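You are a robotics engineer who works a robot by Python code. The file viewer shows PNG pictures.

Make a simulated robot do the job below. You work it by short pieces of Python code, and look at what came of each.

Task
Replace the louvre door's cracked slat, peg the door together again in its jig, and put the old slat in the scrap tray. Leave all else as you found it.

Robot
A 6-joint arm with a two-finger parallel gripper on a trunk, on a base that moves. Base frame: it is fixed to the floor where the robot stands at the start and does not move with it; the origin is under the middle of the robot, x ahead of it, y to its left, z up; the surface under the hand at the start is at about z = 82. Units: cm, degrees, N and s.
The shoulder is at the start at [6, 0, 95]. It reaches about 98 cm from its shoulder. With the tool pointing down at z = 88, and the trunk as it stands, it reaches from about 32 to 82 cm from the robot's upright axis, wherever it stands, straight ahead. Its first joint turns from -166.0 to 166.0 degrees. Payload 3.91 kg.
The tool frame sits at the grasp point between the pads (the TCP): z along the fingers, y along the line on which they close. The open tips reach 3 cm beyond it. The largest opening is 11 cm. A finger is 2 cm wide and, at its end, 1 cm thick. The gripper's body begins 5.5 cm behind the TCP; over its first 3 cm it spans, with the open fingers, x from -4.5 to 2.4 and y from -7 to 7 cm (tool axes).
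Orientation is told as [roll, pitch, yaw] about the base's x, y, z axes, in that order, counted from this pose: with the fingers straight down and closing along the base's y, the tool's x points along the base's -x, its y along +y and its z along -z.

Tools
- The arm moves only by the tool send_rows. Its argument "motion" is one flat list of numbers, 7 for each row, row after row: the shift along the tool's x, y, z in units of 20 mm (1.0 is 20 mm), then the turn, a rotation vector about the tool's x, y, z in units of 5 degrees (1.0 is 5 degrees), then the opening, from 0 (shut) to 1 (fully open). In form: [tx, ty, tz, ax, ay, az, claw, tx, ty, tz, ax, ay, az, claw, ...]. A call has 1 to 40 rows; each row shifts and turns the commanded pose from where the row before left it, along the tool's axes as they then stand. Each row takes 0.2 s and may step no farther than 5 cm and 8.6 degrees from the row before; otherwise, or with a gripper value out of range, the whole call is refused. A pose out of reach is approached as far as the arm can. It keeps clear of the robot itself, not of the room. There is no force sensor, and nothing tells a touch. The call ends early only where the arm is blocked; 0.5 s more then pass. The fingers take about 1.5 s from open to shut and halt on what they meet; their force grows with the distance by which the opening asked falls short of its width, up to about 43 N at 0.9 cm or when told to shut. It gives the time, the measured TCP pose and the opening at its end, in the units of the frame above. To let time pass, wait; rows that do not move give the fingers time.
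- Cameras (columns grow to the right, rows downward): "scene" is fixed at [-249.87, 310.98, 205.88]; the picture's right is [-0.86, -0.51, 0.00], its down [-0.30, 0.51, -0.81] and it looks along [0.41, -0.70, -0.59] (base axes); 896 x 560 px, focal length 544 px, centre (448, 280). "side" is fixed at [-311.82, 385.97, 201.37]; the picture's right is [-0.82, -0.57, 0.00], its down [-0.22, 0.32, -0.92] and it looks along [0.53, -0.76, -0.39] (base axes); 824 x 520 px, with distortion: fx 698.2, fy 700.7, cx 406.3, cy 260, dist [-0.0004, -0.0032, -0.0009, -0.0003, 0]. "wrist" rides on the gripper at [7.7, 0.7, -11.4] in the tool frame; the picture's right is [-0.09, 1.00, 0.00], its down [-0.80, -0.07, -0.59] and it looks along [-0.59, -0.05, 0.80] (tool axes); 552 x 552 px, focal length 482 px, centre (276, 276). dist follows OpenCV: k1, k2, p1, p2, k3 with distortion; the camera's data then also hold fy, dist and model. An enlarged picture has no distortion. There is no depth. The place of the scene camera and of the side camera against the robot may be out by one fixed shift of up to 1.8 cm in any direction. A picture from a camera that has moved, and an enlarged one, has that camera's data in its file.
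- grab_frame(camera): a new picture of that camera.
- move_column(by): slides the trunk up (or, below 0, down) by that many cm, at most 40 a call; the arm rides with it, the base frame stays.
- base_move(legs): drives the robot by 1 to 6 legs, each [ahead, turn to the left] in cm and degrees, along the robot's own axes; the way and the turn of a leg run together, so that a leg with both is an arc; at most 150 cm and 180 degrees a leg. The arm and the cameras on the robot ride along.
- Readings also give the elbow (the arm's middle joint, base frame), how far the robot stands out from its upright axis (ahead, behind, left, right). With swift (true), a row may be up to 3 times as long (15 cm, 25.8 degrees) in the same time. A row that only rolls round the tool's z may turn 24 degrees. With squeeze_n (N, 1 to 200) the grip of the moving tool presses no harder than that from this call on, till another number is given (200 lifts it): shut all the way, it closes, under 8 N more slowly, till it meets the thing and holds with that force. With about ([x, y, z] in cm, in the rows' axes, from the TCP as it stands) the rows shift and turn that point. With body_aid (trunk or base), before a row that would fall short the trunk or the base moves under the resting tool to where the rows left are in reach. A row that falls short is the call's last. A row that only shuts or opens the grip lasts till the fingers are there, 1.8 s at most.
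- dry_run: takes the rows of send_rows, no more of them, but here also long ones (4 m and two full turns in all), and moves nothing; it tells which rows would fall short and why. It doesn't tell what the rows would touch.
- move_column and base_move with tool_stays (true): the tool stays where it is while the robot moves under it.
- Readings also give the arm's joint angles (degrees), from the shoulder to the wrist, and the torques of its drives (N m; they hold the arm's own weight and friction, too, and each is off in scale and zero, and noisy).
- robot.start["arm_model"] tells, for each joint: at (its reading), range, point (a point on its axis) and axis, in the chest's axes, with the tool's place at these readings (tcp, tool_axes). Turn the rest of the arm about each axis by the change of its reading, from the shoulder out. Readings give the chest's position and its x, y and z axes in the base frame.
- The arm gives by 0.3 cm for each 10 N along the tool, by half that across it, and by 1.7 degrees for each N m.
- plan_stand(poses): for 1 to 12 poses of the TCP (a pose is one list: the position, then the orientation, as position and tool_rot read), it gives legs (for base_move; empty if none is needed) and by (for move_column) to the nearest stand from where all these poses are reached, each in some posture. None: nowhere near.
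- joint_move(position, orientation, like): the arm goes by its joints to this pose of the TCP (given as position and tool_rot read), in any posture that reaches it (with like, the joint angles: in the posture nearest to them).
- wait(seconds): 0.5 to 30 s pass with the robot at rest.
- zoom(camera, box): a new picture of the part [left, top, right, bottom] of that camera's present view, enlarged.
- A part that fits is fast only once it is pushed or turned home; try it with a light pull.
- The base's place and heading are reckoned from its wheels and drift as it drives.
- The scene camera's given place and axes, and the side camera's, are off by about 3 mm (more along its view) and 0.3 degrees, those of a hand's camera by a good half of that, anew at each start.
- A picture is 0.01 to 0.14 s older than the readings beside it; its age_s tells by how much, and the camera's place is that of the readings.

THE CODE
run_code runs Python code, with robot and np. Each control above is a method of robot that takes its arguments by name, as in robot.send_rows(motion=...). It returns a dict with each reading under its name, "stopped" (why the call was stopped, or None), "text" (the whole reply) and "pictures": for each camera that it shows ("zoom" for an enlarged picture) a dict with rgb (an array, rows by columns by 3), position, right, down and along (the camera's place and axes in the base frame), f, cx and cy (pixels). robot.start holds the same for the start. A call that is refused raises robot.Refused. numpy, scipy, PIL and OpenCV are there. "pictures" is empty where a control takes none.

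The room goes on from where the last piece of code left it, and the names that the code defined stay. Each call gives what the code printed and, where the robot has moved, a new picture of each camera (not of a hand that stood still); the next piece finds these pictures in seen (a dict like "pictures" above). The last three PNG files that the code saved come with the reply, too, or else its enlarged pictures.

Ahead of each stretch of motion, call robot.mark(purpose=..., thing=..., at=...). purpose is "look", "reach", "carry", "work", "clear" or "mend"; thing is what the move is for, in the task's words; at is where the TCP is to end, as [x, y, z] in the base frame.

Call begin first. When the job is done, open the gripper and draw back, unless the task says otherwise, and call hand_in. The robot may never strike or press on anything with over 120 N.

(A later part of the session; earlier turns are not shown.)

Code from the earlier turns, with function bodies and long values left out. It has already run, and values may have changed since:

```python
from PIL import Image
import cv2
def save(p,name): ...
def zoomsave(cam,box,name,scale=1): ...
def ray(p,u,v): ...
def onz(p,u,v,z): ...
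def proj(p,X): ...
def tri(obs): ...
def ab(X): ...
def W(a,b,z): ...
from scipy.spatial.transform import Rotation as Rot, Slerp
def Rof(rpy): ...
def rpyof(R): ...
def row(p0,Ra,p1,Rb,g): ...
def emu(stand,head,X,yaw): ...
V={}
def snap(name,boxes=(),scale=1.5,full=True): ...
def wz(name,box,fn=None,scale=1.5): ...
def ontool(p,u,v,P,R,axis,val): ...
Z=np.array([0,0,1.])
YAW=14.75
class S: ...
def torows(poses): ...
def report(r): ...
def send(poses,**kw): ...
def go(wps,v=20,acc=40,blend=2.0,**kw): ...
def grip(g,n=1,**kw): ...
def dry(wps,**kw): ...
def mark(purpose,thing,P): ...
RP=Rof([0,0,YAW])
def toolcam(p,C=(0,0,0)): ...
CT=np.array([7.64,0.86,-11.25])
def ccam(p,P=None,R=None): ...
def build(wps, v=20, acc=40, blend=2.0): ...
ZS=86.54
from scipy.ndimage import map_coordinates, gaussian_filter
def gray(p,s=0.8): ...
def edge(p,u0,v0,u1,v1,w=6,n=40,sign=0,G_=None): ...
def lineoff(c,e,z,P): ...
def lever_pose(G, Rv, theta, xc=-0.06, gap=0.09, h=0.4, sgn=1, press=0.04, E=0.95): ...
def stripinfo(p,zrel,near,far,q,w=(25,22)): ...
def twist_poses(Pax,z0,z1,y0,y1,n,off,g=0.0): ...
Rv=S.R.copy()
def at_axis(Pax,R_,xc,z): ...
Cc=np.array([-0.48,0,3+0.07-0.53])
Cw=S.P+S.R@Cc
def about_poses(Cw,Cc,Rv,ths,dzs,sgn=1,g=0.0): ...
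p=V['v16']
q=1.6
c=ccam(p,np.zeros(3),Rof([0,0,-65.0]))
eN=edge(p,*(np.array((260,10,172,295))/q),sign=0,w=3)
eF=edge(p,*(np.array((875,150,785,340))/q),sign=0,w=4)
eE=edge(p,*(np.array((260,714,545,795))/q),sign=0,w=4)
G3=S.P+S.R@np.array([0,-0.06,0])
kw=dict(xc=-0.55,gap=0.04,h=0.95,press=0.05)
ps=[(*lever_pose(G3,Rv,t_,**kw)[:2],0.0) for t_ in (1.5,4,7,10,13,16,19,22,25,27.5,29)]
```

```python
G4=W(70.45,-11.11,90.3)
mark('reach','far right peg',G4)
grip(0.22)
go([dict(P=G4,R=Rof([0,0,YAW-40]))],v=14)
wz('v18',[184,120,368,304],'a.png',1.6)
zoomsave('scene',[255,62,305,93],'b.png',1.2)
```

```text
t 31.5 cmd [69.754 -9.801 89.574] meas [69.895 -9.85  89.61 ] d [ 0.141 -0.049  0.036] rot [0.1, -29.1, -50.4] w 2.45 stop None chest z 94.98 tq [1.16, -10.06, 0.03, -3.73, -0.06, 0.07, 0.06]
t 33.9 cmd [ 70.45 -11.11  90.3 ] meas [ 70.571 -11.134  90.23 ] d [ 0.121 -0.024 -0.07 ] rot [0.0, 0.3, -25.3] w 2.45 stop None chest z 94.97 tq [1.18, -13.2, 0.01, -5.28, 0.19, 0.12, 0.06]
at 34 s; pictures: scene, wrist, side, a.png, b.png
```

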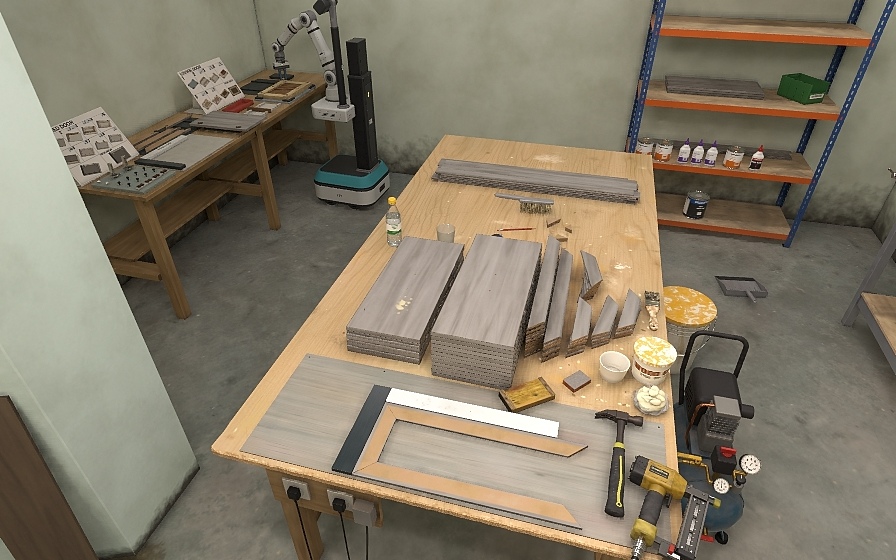

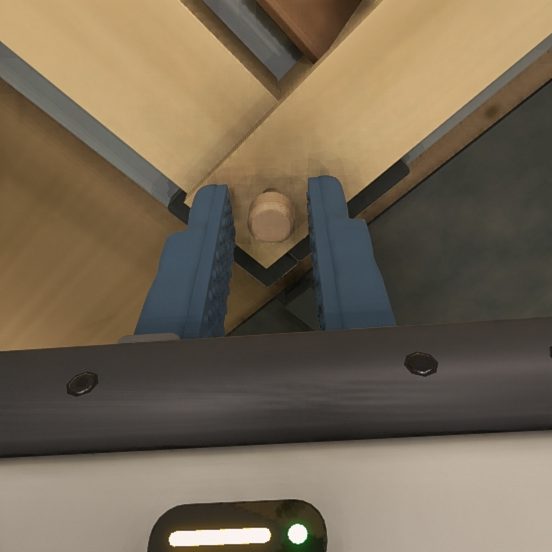

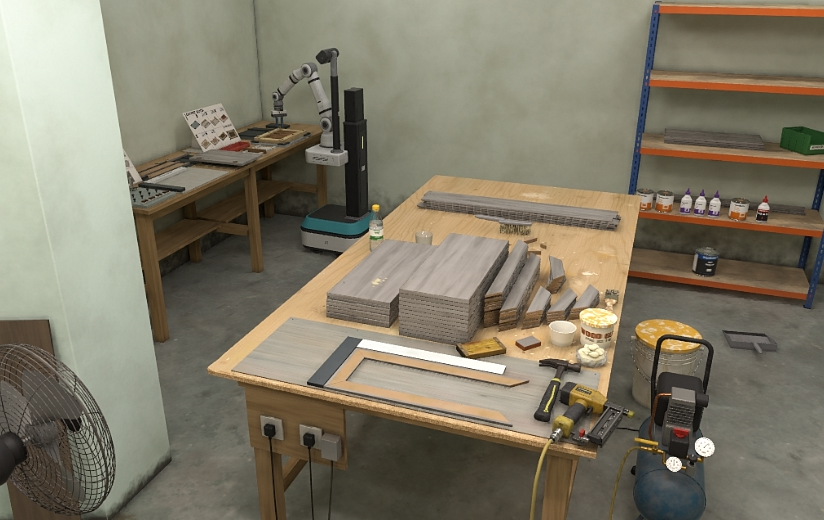

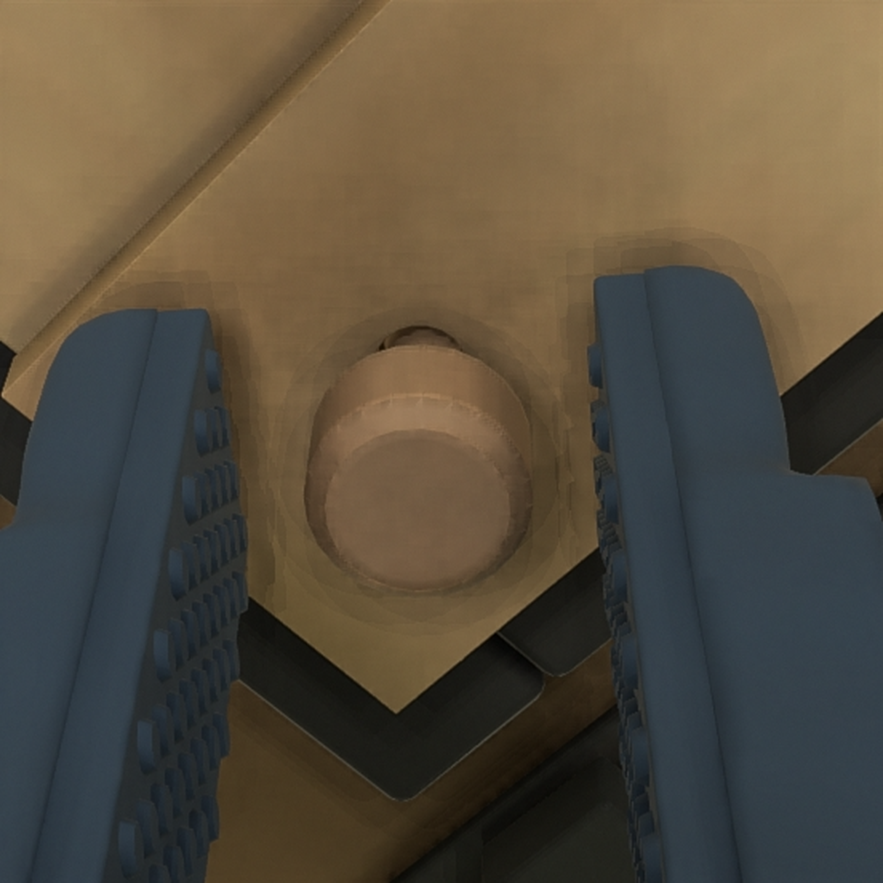

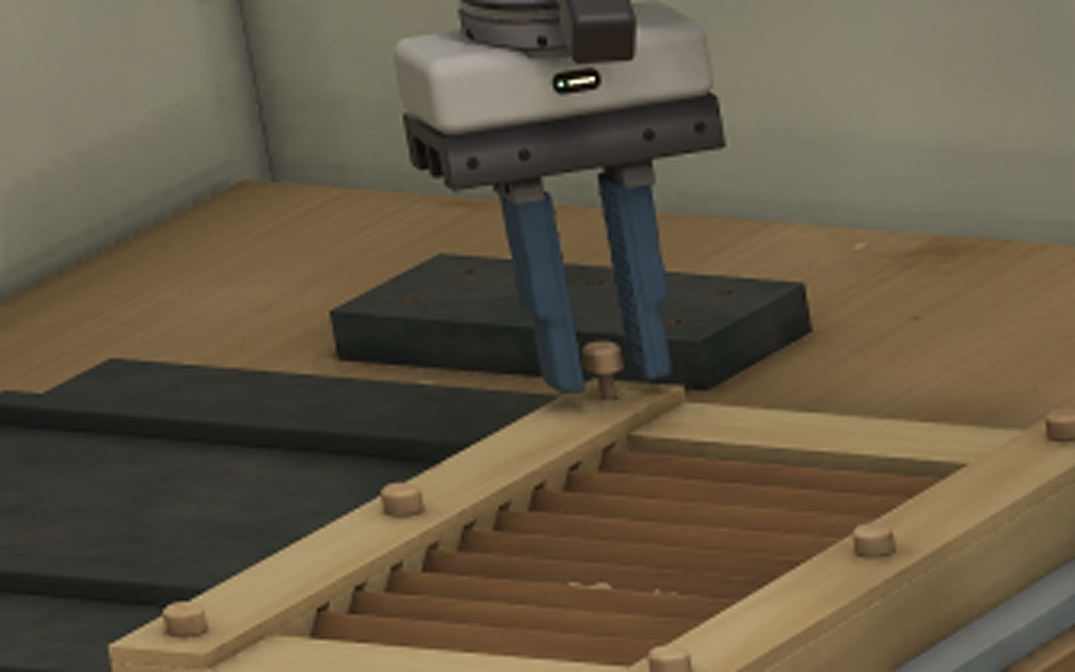

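```python
p=V['v18'];q=1.6;c=ccam(p)
print('hole near edge',ab(onz(c,421/q,326/q,ZS)),'corner',ab(onz(c,396/q,713/q,ZS)),ab(onz(c,3/q,395/q,ZS)))
for h in (2.0,2.1,2.2): print(h,'peg',ab(onz(c,418/q,505/q,ZS+h)))
mark('work','far right peg',G4+[0,0,0.6])
grip(0.0)
go([dict(P=G4+[0,0,0.6],R=RP)],v=18)
wz('v19',[184,120,368,304],'a.png',1.6)
zoomsave('scene',[255,62,305,93],'b.png',1.2)
```

```text
hole near edge [ 70.258 -10.861  86.54 ] corner [ 72.497 -13.414  86.54 ] [ 68.495 -13.394  86.54 ]
2.0 peg [ 70.459 -11.073  88.54 ]
2.1 peg [ 70.418 -11.031  88.64 ]
2.2 peg [ 70.377 -10.988  88.74 ]
t 34.4 cmd [ 70.45 -11.11  90.3 ] meas [ 70.469 -11.087  90.18 ] d [ 0.019  0.023 -0.12 ] rot [0.0, 0.3, -25.3] w 1.33 stop None chest z 94.97 tq [1.25, -13.17, -0.12, -5.12, 0.19, 0.16, 0.04]
t 36.7 cmd [ 70.45 -11.11  90.9 ] meas [ 70.424 -11.023  90.87 ] d [-0.026  0.087 -0.03 ] rot [0.0, 0.1, 14.8] w 1.32 stop None chest z 94.97 tq [1.06, -13.83, -0.18, -6.18, 0.06, 0.18, 0.03]
at 37 s; pictures: scene, wrist, side, a.png, b.png
```

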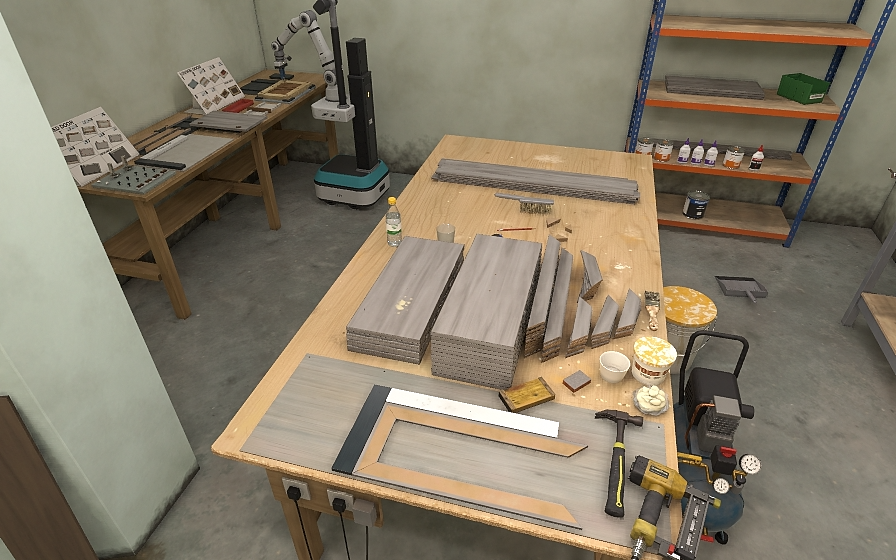

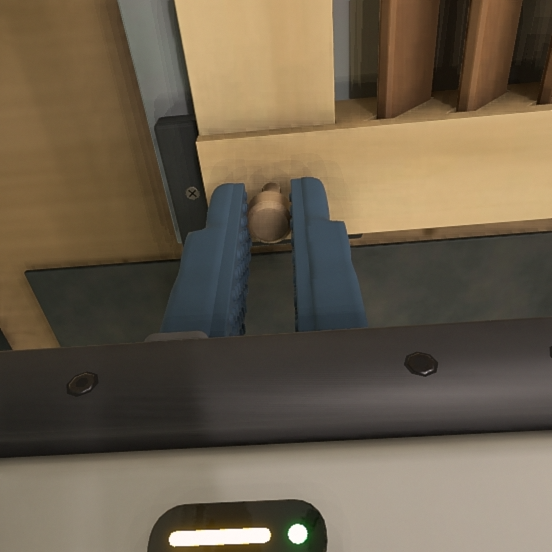

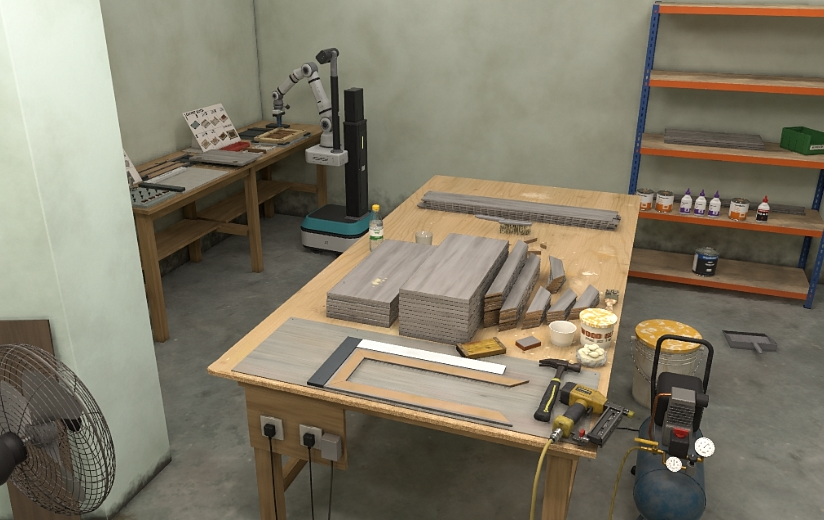

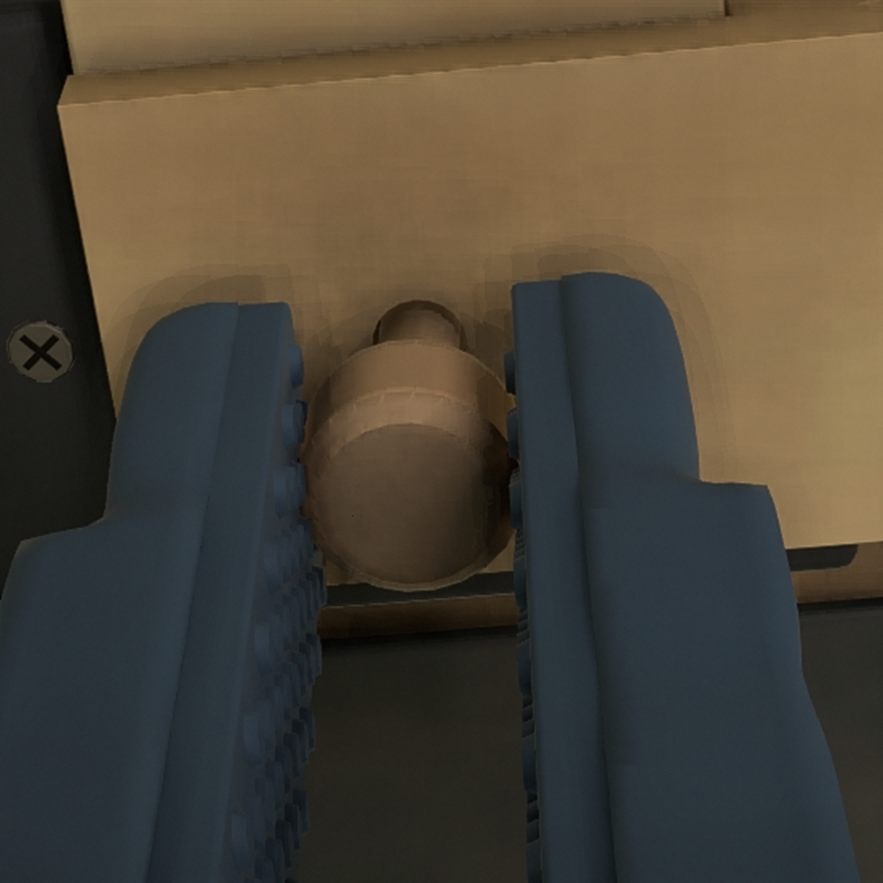

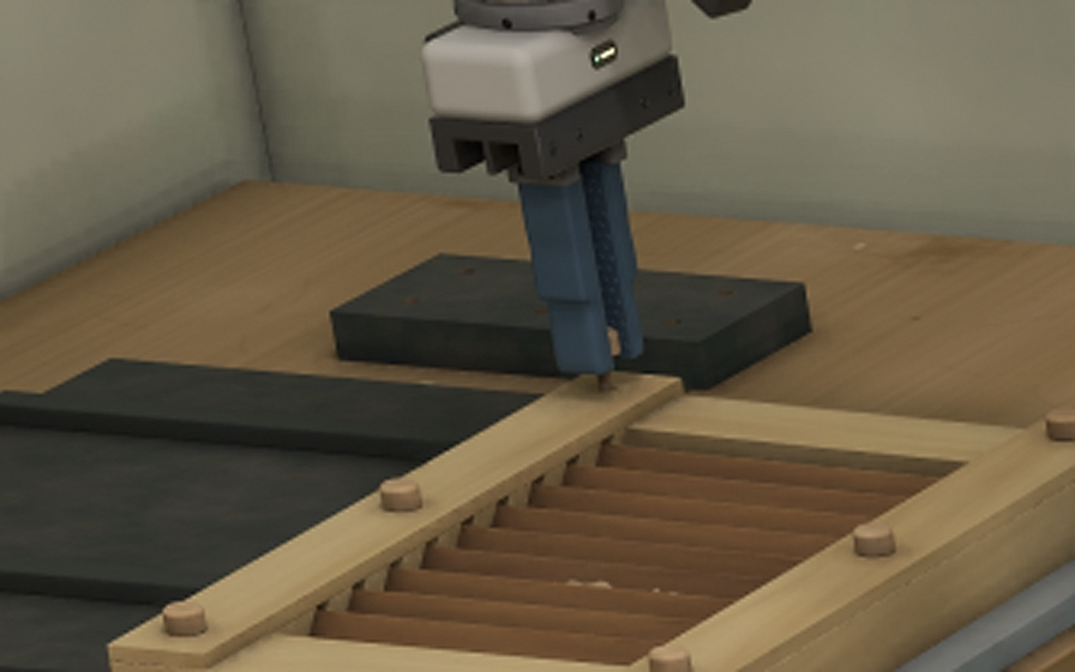

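```python
mark('work','far right peg',S.P+[0,0,0.5])
send(twist_poses(S.P.copy(),S.P[2],S.P[2]+0.45,YAW,YAW-70,6,np.zeros(3)))
wz('v20',[184,120,368,304],'a.png',1.6)
zoomsave('scene',[255,62,305,93],'b.png',1.2)
```

```text
t 38.3 cmd [ 70.45 -11.11  91.35] meas [ 70.583 -11.127  91.29 ] d [ 0.133 -0.017 -0.06 ] rot [0.1, 0.2, -55.5] w 1.32 stop None chest z 94.97 tq [1.33, -12.83, 0.08, -5.09, 0.32, -0.01, -0.01]
at 38 s; pictures: scene, wrist, side, a.png, b.png
```

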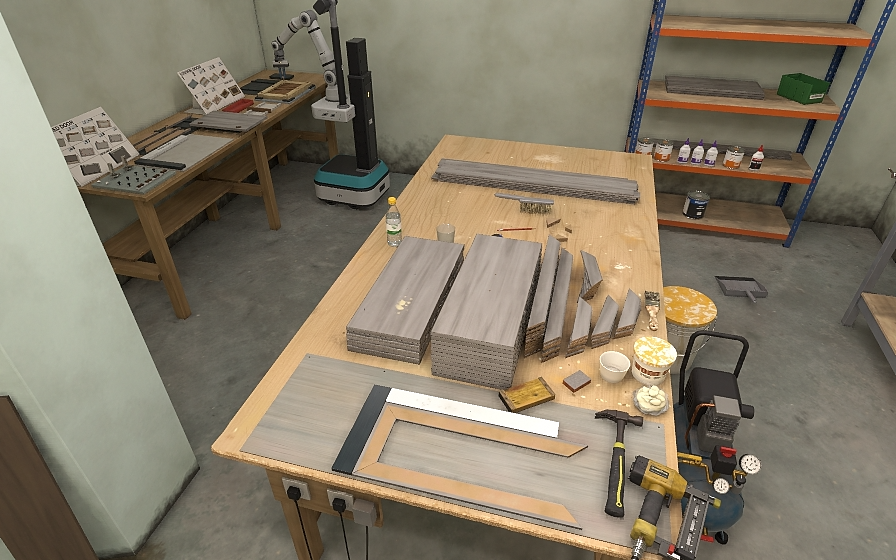

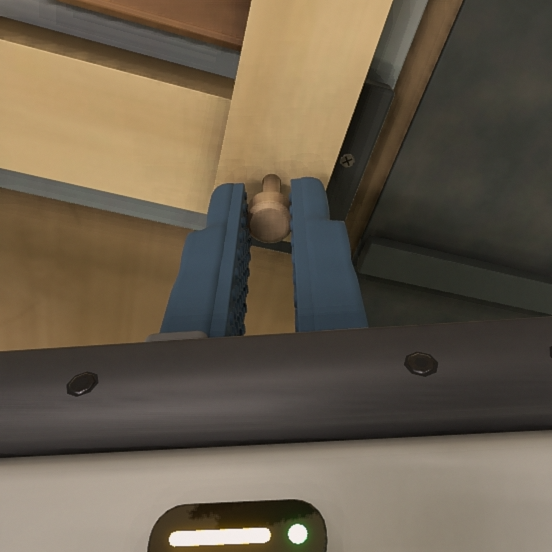

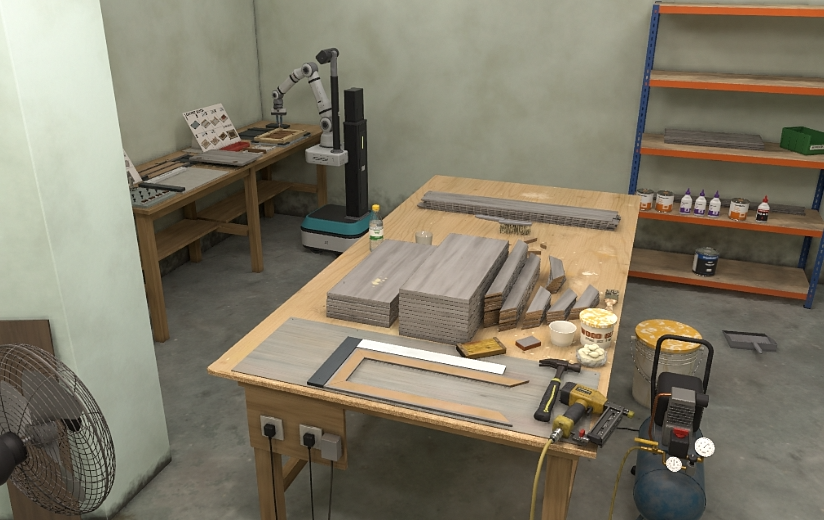

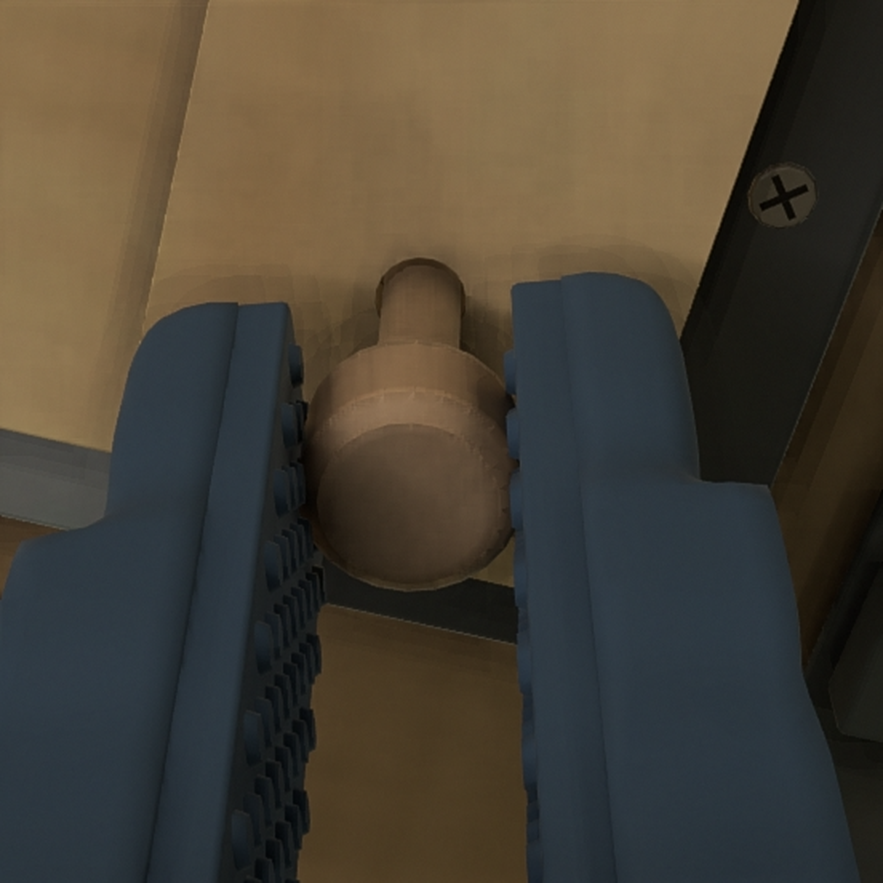

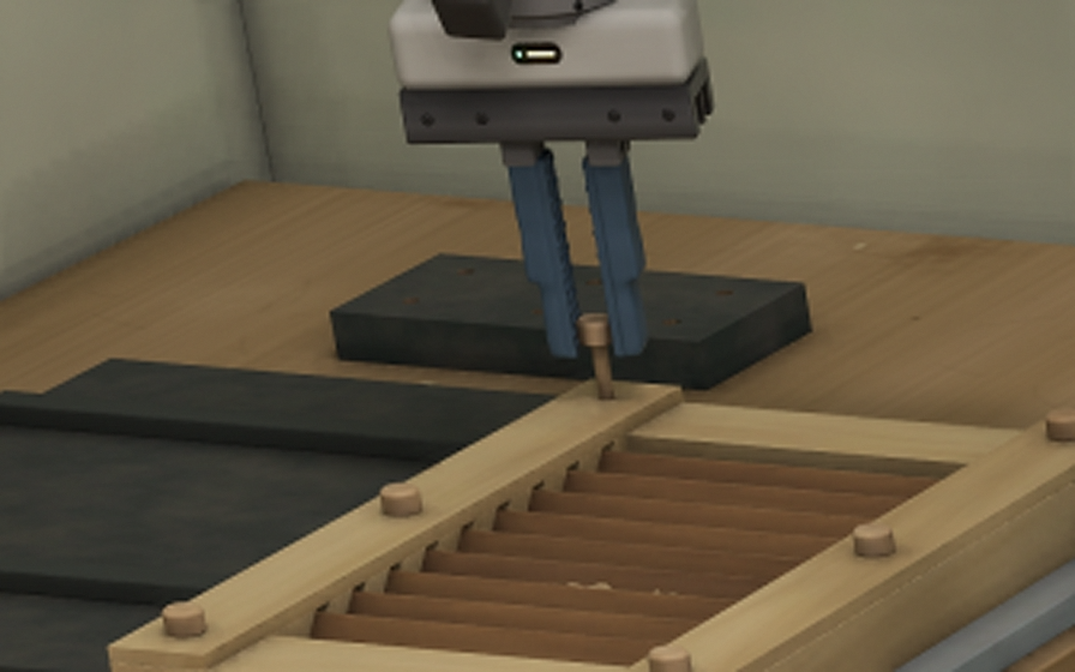

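```python
h1=ab(onz(V['v1c'],456/2,740/2,84.0))+np.array([-0.36,0.19,0]);print(h1)
H=W(*h1)
T=np.r_[H[:2],91.0]
mark('carry','far right peg, to the peg block',np.r_[H[:2],88])
P0_=S.P.copy()
go([dict(P=P0_+[0,0,1.8],v=5,blend=0.3),dict(P=P0_+[0,0,3.2],blend=1.2),dict(P=T+[0,0,2.5],R=RP,blend=2),dict(P=T,v=8)],v=20)
wz('v21',[206,120,344,258],'a.png',2)
ps_=zoomsave('scene',[255,58,305,89],'b.png',1.2)
```

```text
[ 78.303 -29.703  84.   ]
t 41.9 cmd [ 78.303 -29.703  91.   ] meas [ 78.592 -29.843  90.9  ] d [ 0.289 -0.14  -0.1  ] rot [-0.3, 0.0, 14.6] w 1.32 stop None chest z 94.97 tq [1.51, -18.65, -0.12, -5.59, 0.22, 0.0, 0.0]
at 42 s; pictures: scene, wrist, side, a.png, b.png
```

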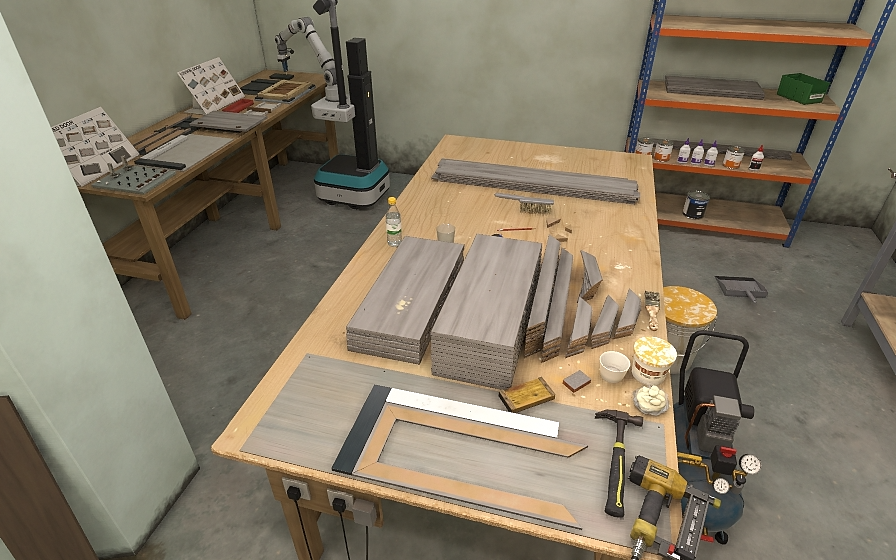

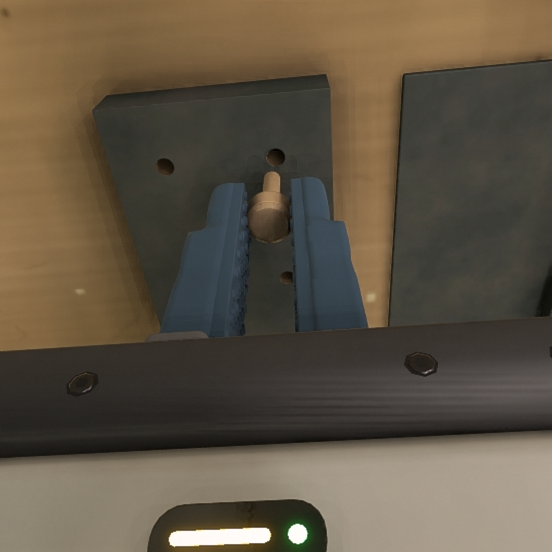

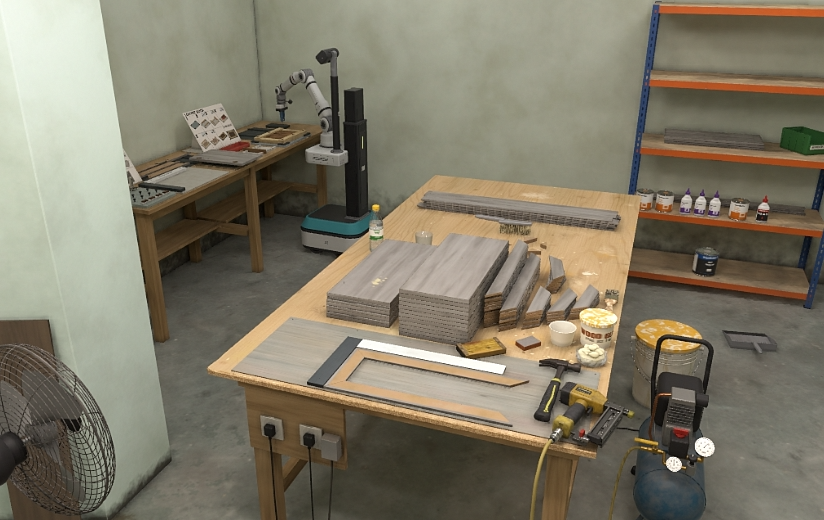

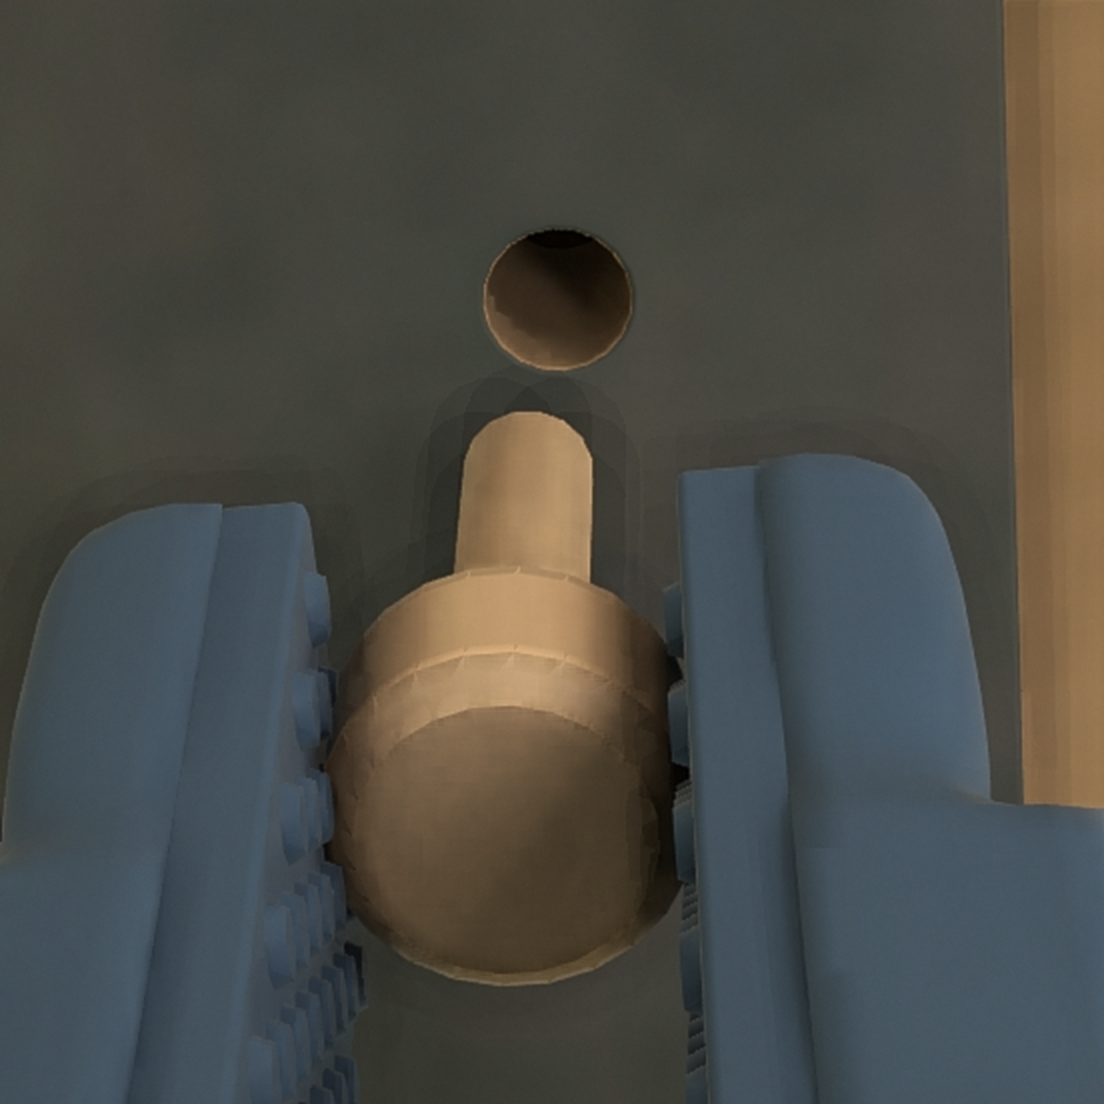

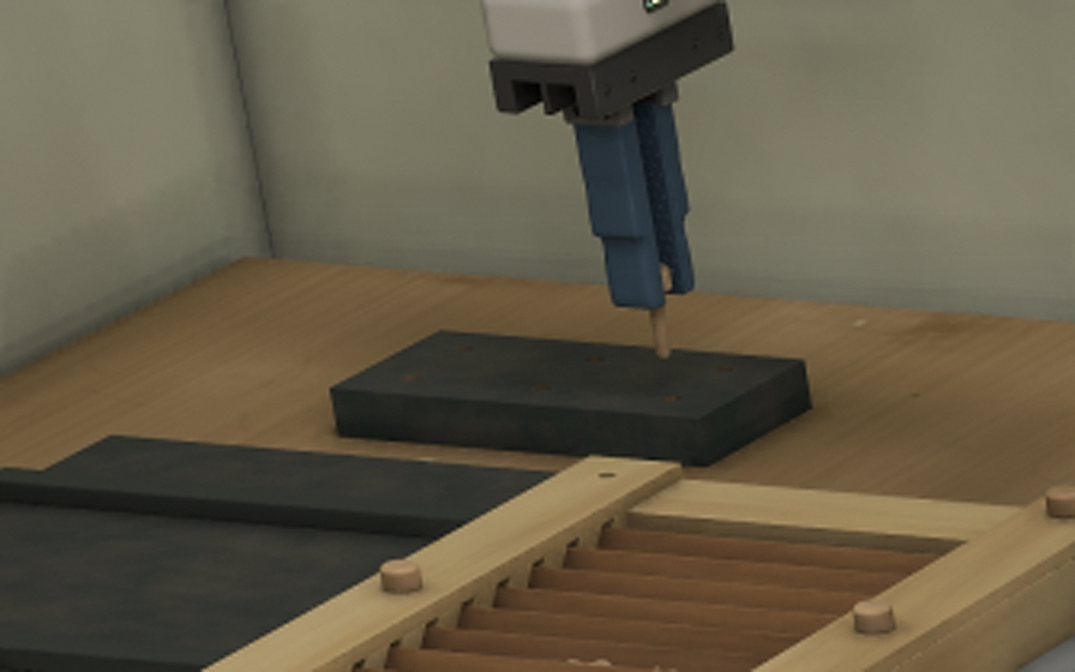

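```python
from scipy.optimize import least_squares
def circ(c0,r,ang,ex=np.array([1.,0,0]),ey=np.array([0,1.,0])):
    a_=np.radians(np.asarray(ang,float))[:,None];return np.asarray(c0)+r*(np.cos(a_)*ex+np.sin(a_)*ey)
def snapedges(img,uv,nn,w):
    o=np.arange(-w,w+.01,.25);out=[];st=[]
    for c_,n_ in zip(uv,nn):
        t_=np.array([-n_[1],n_[0]]);gr=0
        for ch in img:
            pr=0
            for e in (-1.5,0,1.5):
                xy=c_+e*t_+o[:,None]*n_;pr=pr+map_coordinates(ch,[xy[:,1]-.5,xy[:,0]-.5],order=1,mode='nearest')
            gr=gr+np.gradient(pr)**2
        gr=gaussian_filter(np.sqrt(gr),1.5)*np.exp(-0.5*(o/(1.5*w))**2);i=np.argmax(gr);out.append(o[i]);st.append(gr[i])
    return np.array(out),np.array(st)
def fitmodel(cam,model,x0,ws=(10,5,3),prior=None,show=None):
    img=[gaussian_filter(np.asarray(cam['rgb'])[:,:,i].astype(float),0.9) for i in range(3)]
    x=np.array(x0,float)
    for w in ws:
        cur=[proj(cam,cv) for cv in model(x)];nn=[]
        for u in cur:
            t_=np.gradient(u,axis=0);t_/=np.linalg.norm(t_,axis=1)[:,None];nn.append(np.c_[-t_[:,1],t_[:,0]])
        uv=np.vstack(cur);nn=np.vstack(nn);o,st=snapedges(img,uv,nn,w);tg=uv+o[:,None]*nn
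        ok=(uv>3).all(1)&(uv[:,0]<img[0].shape[1]-3)&(uv[:,1]<img[0].shape[0]-3)
        def res(x_):
            r_=((np.vstack([proj(cam,cv) for cv in model(x_)])-tg)*nn).sum(1)[ok]
            return r_ if prior is None else np.r_[r_,(x_-np.array(x0))/np.array(prior)]
        sol=least_squares(res,x,loss='cauchy',f_scale=1.0);x=sol.x
    rms=float(np.median(np.abs(sol.fun[:ok.sum()])))
    if show is not None: show+= [proj(cam,cv) for cv in model(x)]
    return x,rms
def overlay(cam,curves,fn,scale=1.5):
    im=cv2.resize(np.asarray(cam['rgb']).astype(np.uint8),None,fx=scale,fy=scale,interpolation=cv2.INTER_CUBIC)
    for u in curves:
        for a_ in u: cv2.circle(im,(int((a_[0]*scale-.5)*16),int((a_[1]*scale-.5)*16)),20,(0,255,0),-1,cv2.LINE_AA,4)
    Image.fromarray(im).save(fn)
def tcam(p): return dict(toolcam(p,CT),rgb=p['rgb'])
def held_model(x,Lc=3.35,rs=0.30,hh=0.86,hc=0.18,rt=0.6):
    c0=np.array([x[0],x[1],x[2]]);d=np.array([x[3],x[4],1.0])
    near=np.linspace(-50,60,14);far=np.linspace(140,230,12)
    cs=[circ(c0,rt,np.linspace(-60,70,14)),circ(c0+d*hc,.75,near),circ(c0+d*hc,.75,far),circ(c0+d*hh,.75,np.linspace(-40,50,12)),circ(c0+d*Lc,rs,np.linspace(-40,50,9))]
    for sg in (1,-1):
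        a_=np.radians(6.4+sg*88);cs.append(np.array([c0+d*t+rs*np.array([np.cos(a_),np.sin(a_),0]) for t in np.linspace(2.3,3.2,8)]))
    return cs
c=tcam(V['v21']);sh=[]
x,rms=fitmodel(c,lambda x:held_model(np.r_[x[:3],0,0],*x[3:]),[0,0,1.73,3.35,0.3,0.86,0.18,0.6],ws=(14,8,4,3),prior=[1,1,.1,1,1,.1,.1,.1],show=sh);print(x,rms)
ZB=84.0
def fithole(cam,X0,r=0.36,arc=(0,345),show=None,ws=(12,5,3),fixr=False):
    x,rms=fitmodel(cam,lambda x:[circ([x[0],x[1],X0[2]],x[2],np.linspace(arc[0],arc[1],36))],[X0[0],X0[1],r],ws=ws,prior=[10,10,0.0005 if fixr else 1],show=show)
    return np.array([x[0],x[1],X0[2]]),x[2],rms
cw=ccam(V['v21'])
Hh,rr,rms=fithole(cw,onz(cw,559/2,299/2,ZB),show=sh);print(ab(Hh),rr,rms)
overlay(c,sh,'a.png',1.8)
cf=ccam(seen['wrist'])
for uv in ((165,167),(275.5,157),(287,278)): print(ab(onz(cf,*uv,ZB)))
print([ab(onz(cf,*uv,ZB)) for uv in ((93.5,110),(330,87))],[ab(onz(cf,*uv,82)) for uv in ((106,95.5),(326.5,74.5))])
print(tri([(V['v21'],559/2,299/2),(V['v1c'],456/2,740/2)]),V['v21']['position'],cw['position'])
```

```text
[ 0.052 -0.013  1.696  3.416  0.251  0.862  0.148  0.598] 0.53278713851424
[ 78.274 -29.532  84.   ] 0.3653621261028199 0.3112279478351393
[ 78.276 -34.013  84.   ]
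[ 78.248 -29.531  84.   ]
[ 84.293 -29.524  84.   ]
[array([ 75.793, -36.175,  84.   ]), array([ 75.744, -27.308,  84.   ])] [array([ 75.826, -36.284,  82.   ]), array([ 75.806, -27.268,  82.   ])]
(array([83.521, -8.796, 84.206]), [array([-2.1, -2.5]), array([1.4, 1.3])]) [ 76.1   -9.94 102.25] [ 75.678  -9.902 102.25 ]
at 42 s; pictures: a.png
```

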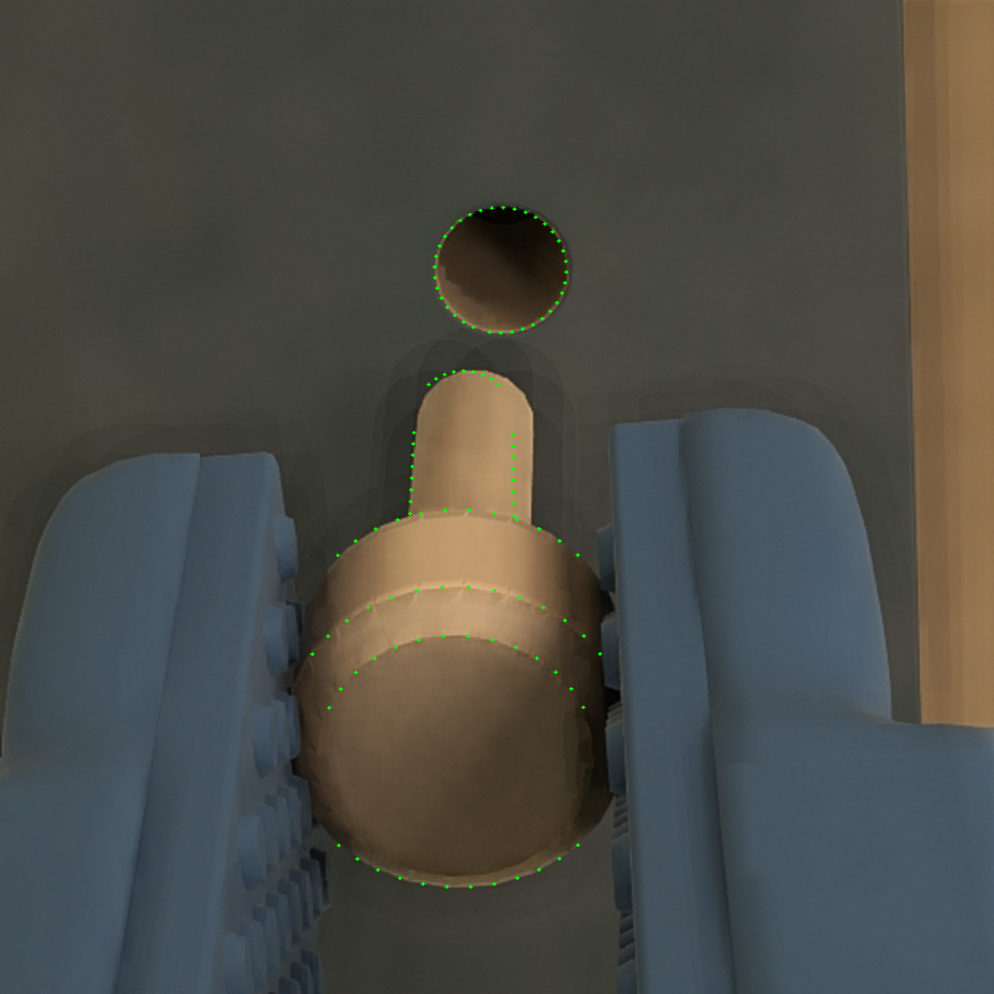

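```python
sh=[]
x,rms=fitmodel(c,lambda x:held_model(np.r_[x[:3],0,x[3]],x[4],x[5],0.862,0.15,0.6),[0.05,-0.01,1.7,0.015,3.3,0.3],ws=(8,4,3),prior=[1,1,.1,1,1,1],show=sh);print(x,rms)
LC=x[4]
tip=np.array([x[0],x[1]+x[3]*3.5,0])
Pt=Hh-S.R@tip;print(ab(Pt))
zt=ZB+x[2]+3.7   # hand height at which the tip is level with the block's top
print(zt)
mark('carry','far right peg, into the peg block',np.r_[Pt[:2],zt-1.55])
go([dict(P=np.r_[Pt[:2],zt+0.6],v=4),dict(P=np.r_[Pt[:2],zt+0.15],v=3)],blend=0.3)
wz('v22',[206,120,344,258],'a.png',1.6)
zoomsave('scene',[255,58,305,89],'b.png',1.2)
```

```text
[ 0.048 -0.023  1.702  0.021  3.315  0.296] 0.2809309213981293
[ 78.322 -29.582  84.   ]
89.40173157040157
t 43.0 cmd [ 78.322 -29.582  89.552] meas [ 78.437 -29.606  89.53 ] d [ 0.115 -0.024 -0.022] rot [-0.3, 0.0, 14.6] w 1.32 stop None chest z 94.97 tq [1.3, -18.11, -0.02, -5.77, 0.23, 0.01, 0.01]
at 43 s; pictures: scene, wrist, side, a.png, b.png
```

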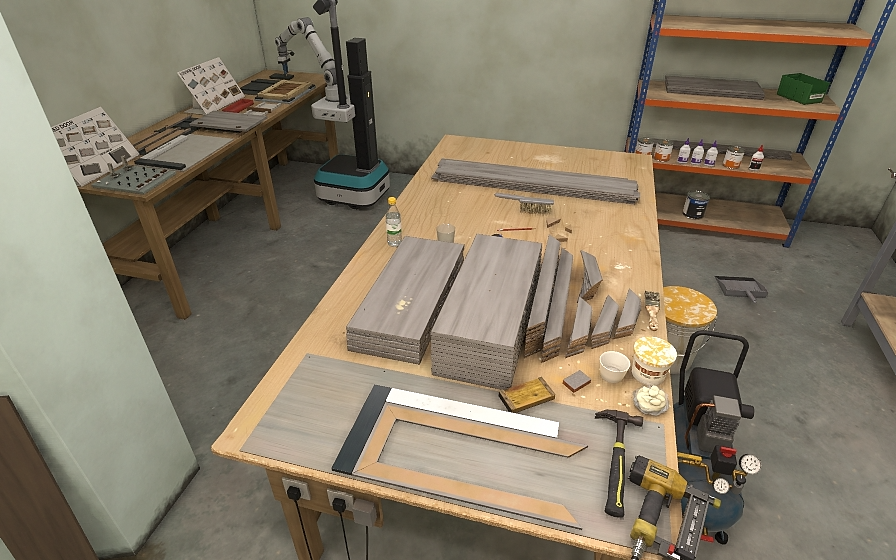

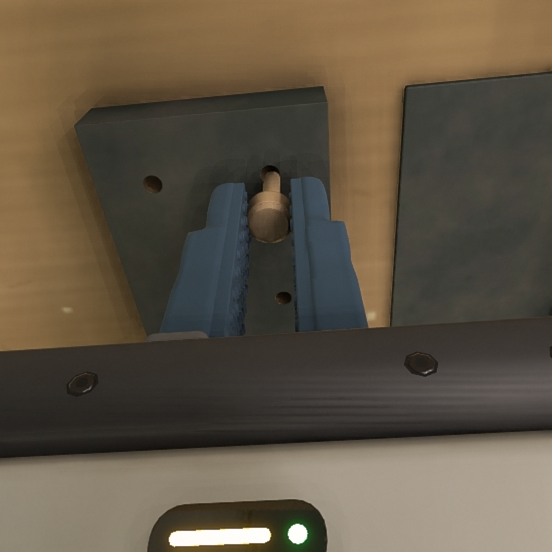

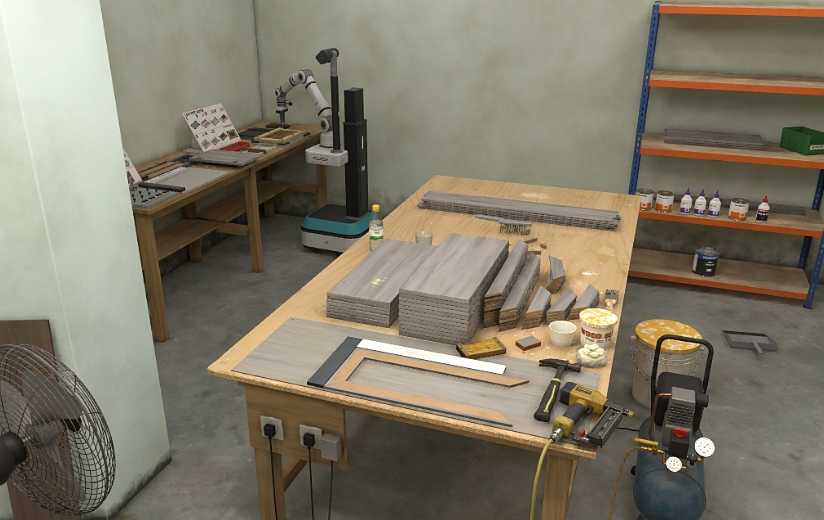

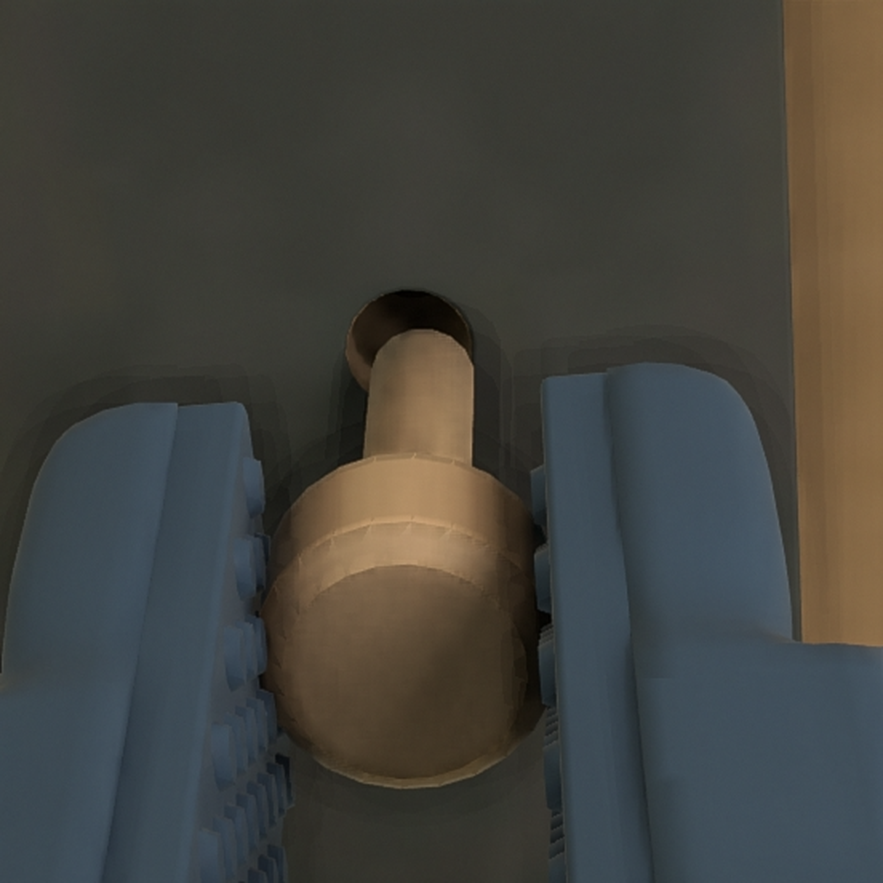

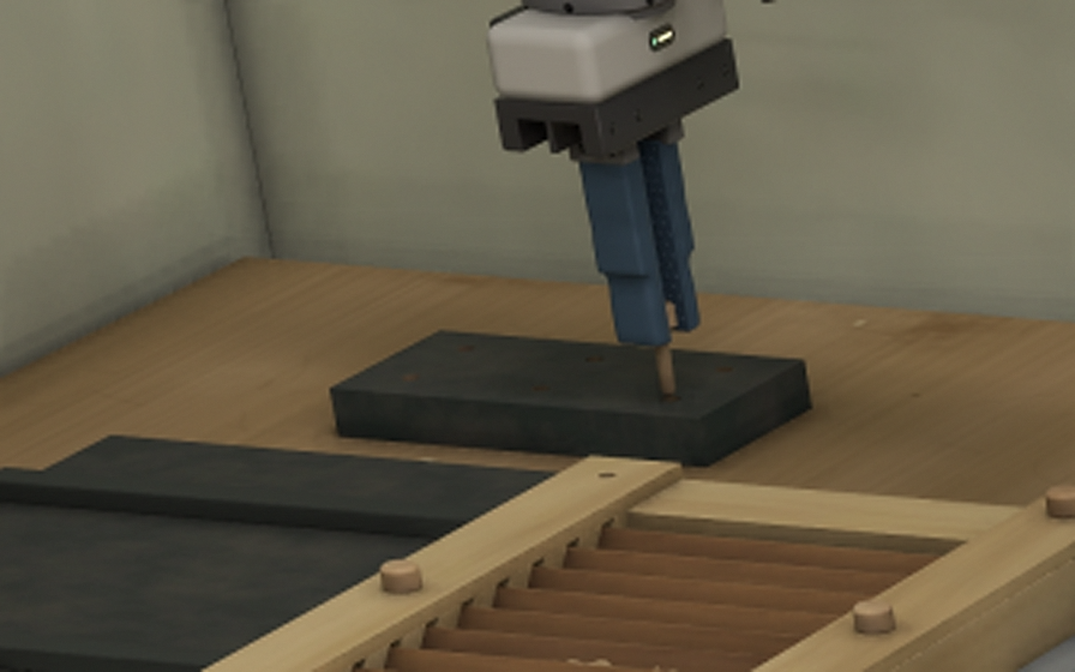

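```python
cw=ccam(V['v22'])
Hh,rr,rms=fithole(cw,onz(cw,410/1.6,349/1.6,ZB),r=0.365,arc=(130,290),fixr=True,ws=(8,4,3));print(ab(Hh),rr,rms)
Pt=Hh-S.R@tip;print(ab(Pt))
BH={'L0':Hh.copy()}
mark('carry','far right peg, into the peg block',np.r_[Pt[:2],zt-1.4])
go([dict(P=np.r_[Pt[:2],zt+0.05],v=1.5),dict(P=np.r_[Pt[:2],zt-0.5],v=1.5),dict(P=np.r_[Pt[:2],zt-1.4],v=3)],blend=0.1)
wz('v23',[206,120,344,258],'a.png',1.3)
x2,rms=fitmodel(tcam(V['v23']),lambda x:held_model(np.r_[x[:3],0,0],3.315,.296,0.862,0.15,0.6)[:4],x[:3],ws=(8,4,3),prior=[1,1,.1]);print(x2,rms)
```

```text
[ 78.336 -29.623  84.   ] 0.36498372414162805 0.47993439817186545
[ 78.384 -29.673  84.   ]
t 44.5 cmd [ 78.384 -29.673  88.002] meas [ 78.593 -29.523  87.89 ] d [ 0.209  0.15  -0.112] rot [-0.3, 0.1, 14.6] w 1.32 stop None chest z 94.97 tq [1.5, -18.3, -0.05, -5.97, 0.29, 0.02, -0.01]
[ 0.078 -0.009  1.653] 0.2794995082609356
at 44 s; pictures: scene, wrist, side, a.png
```

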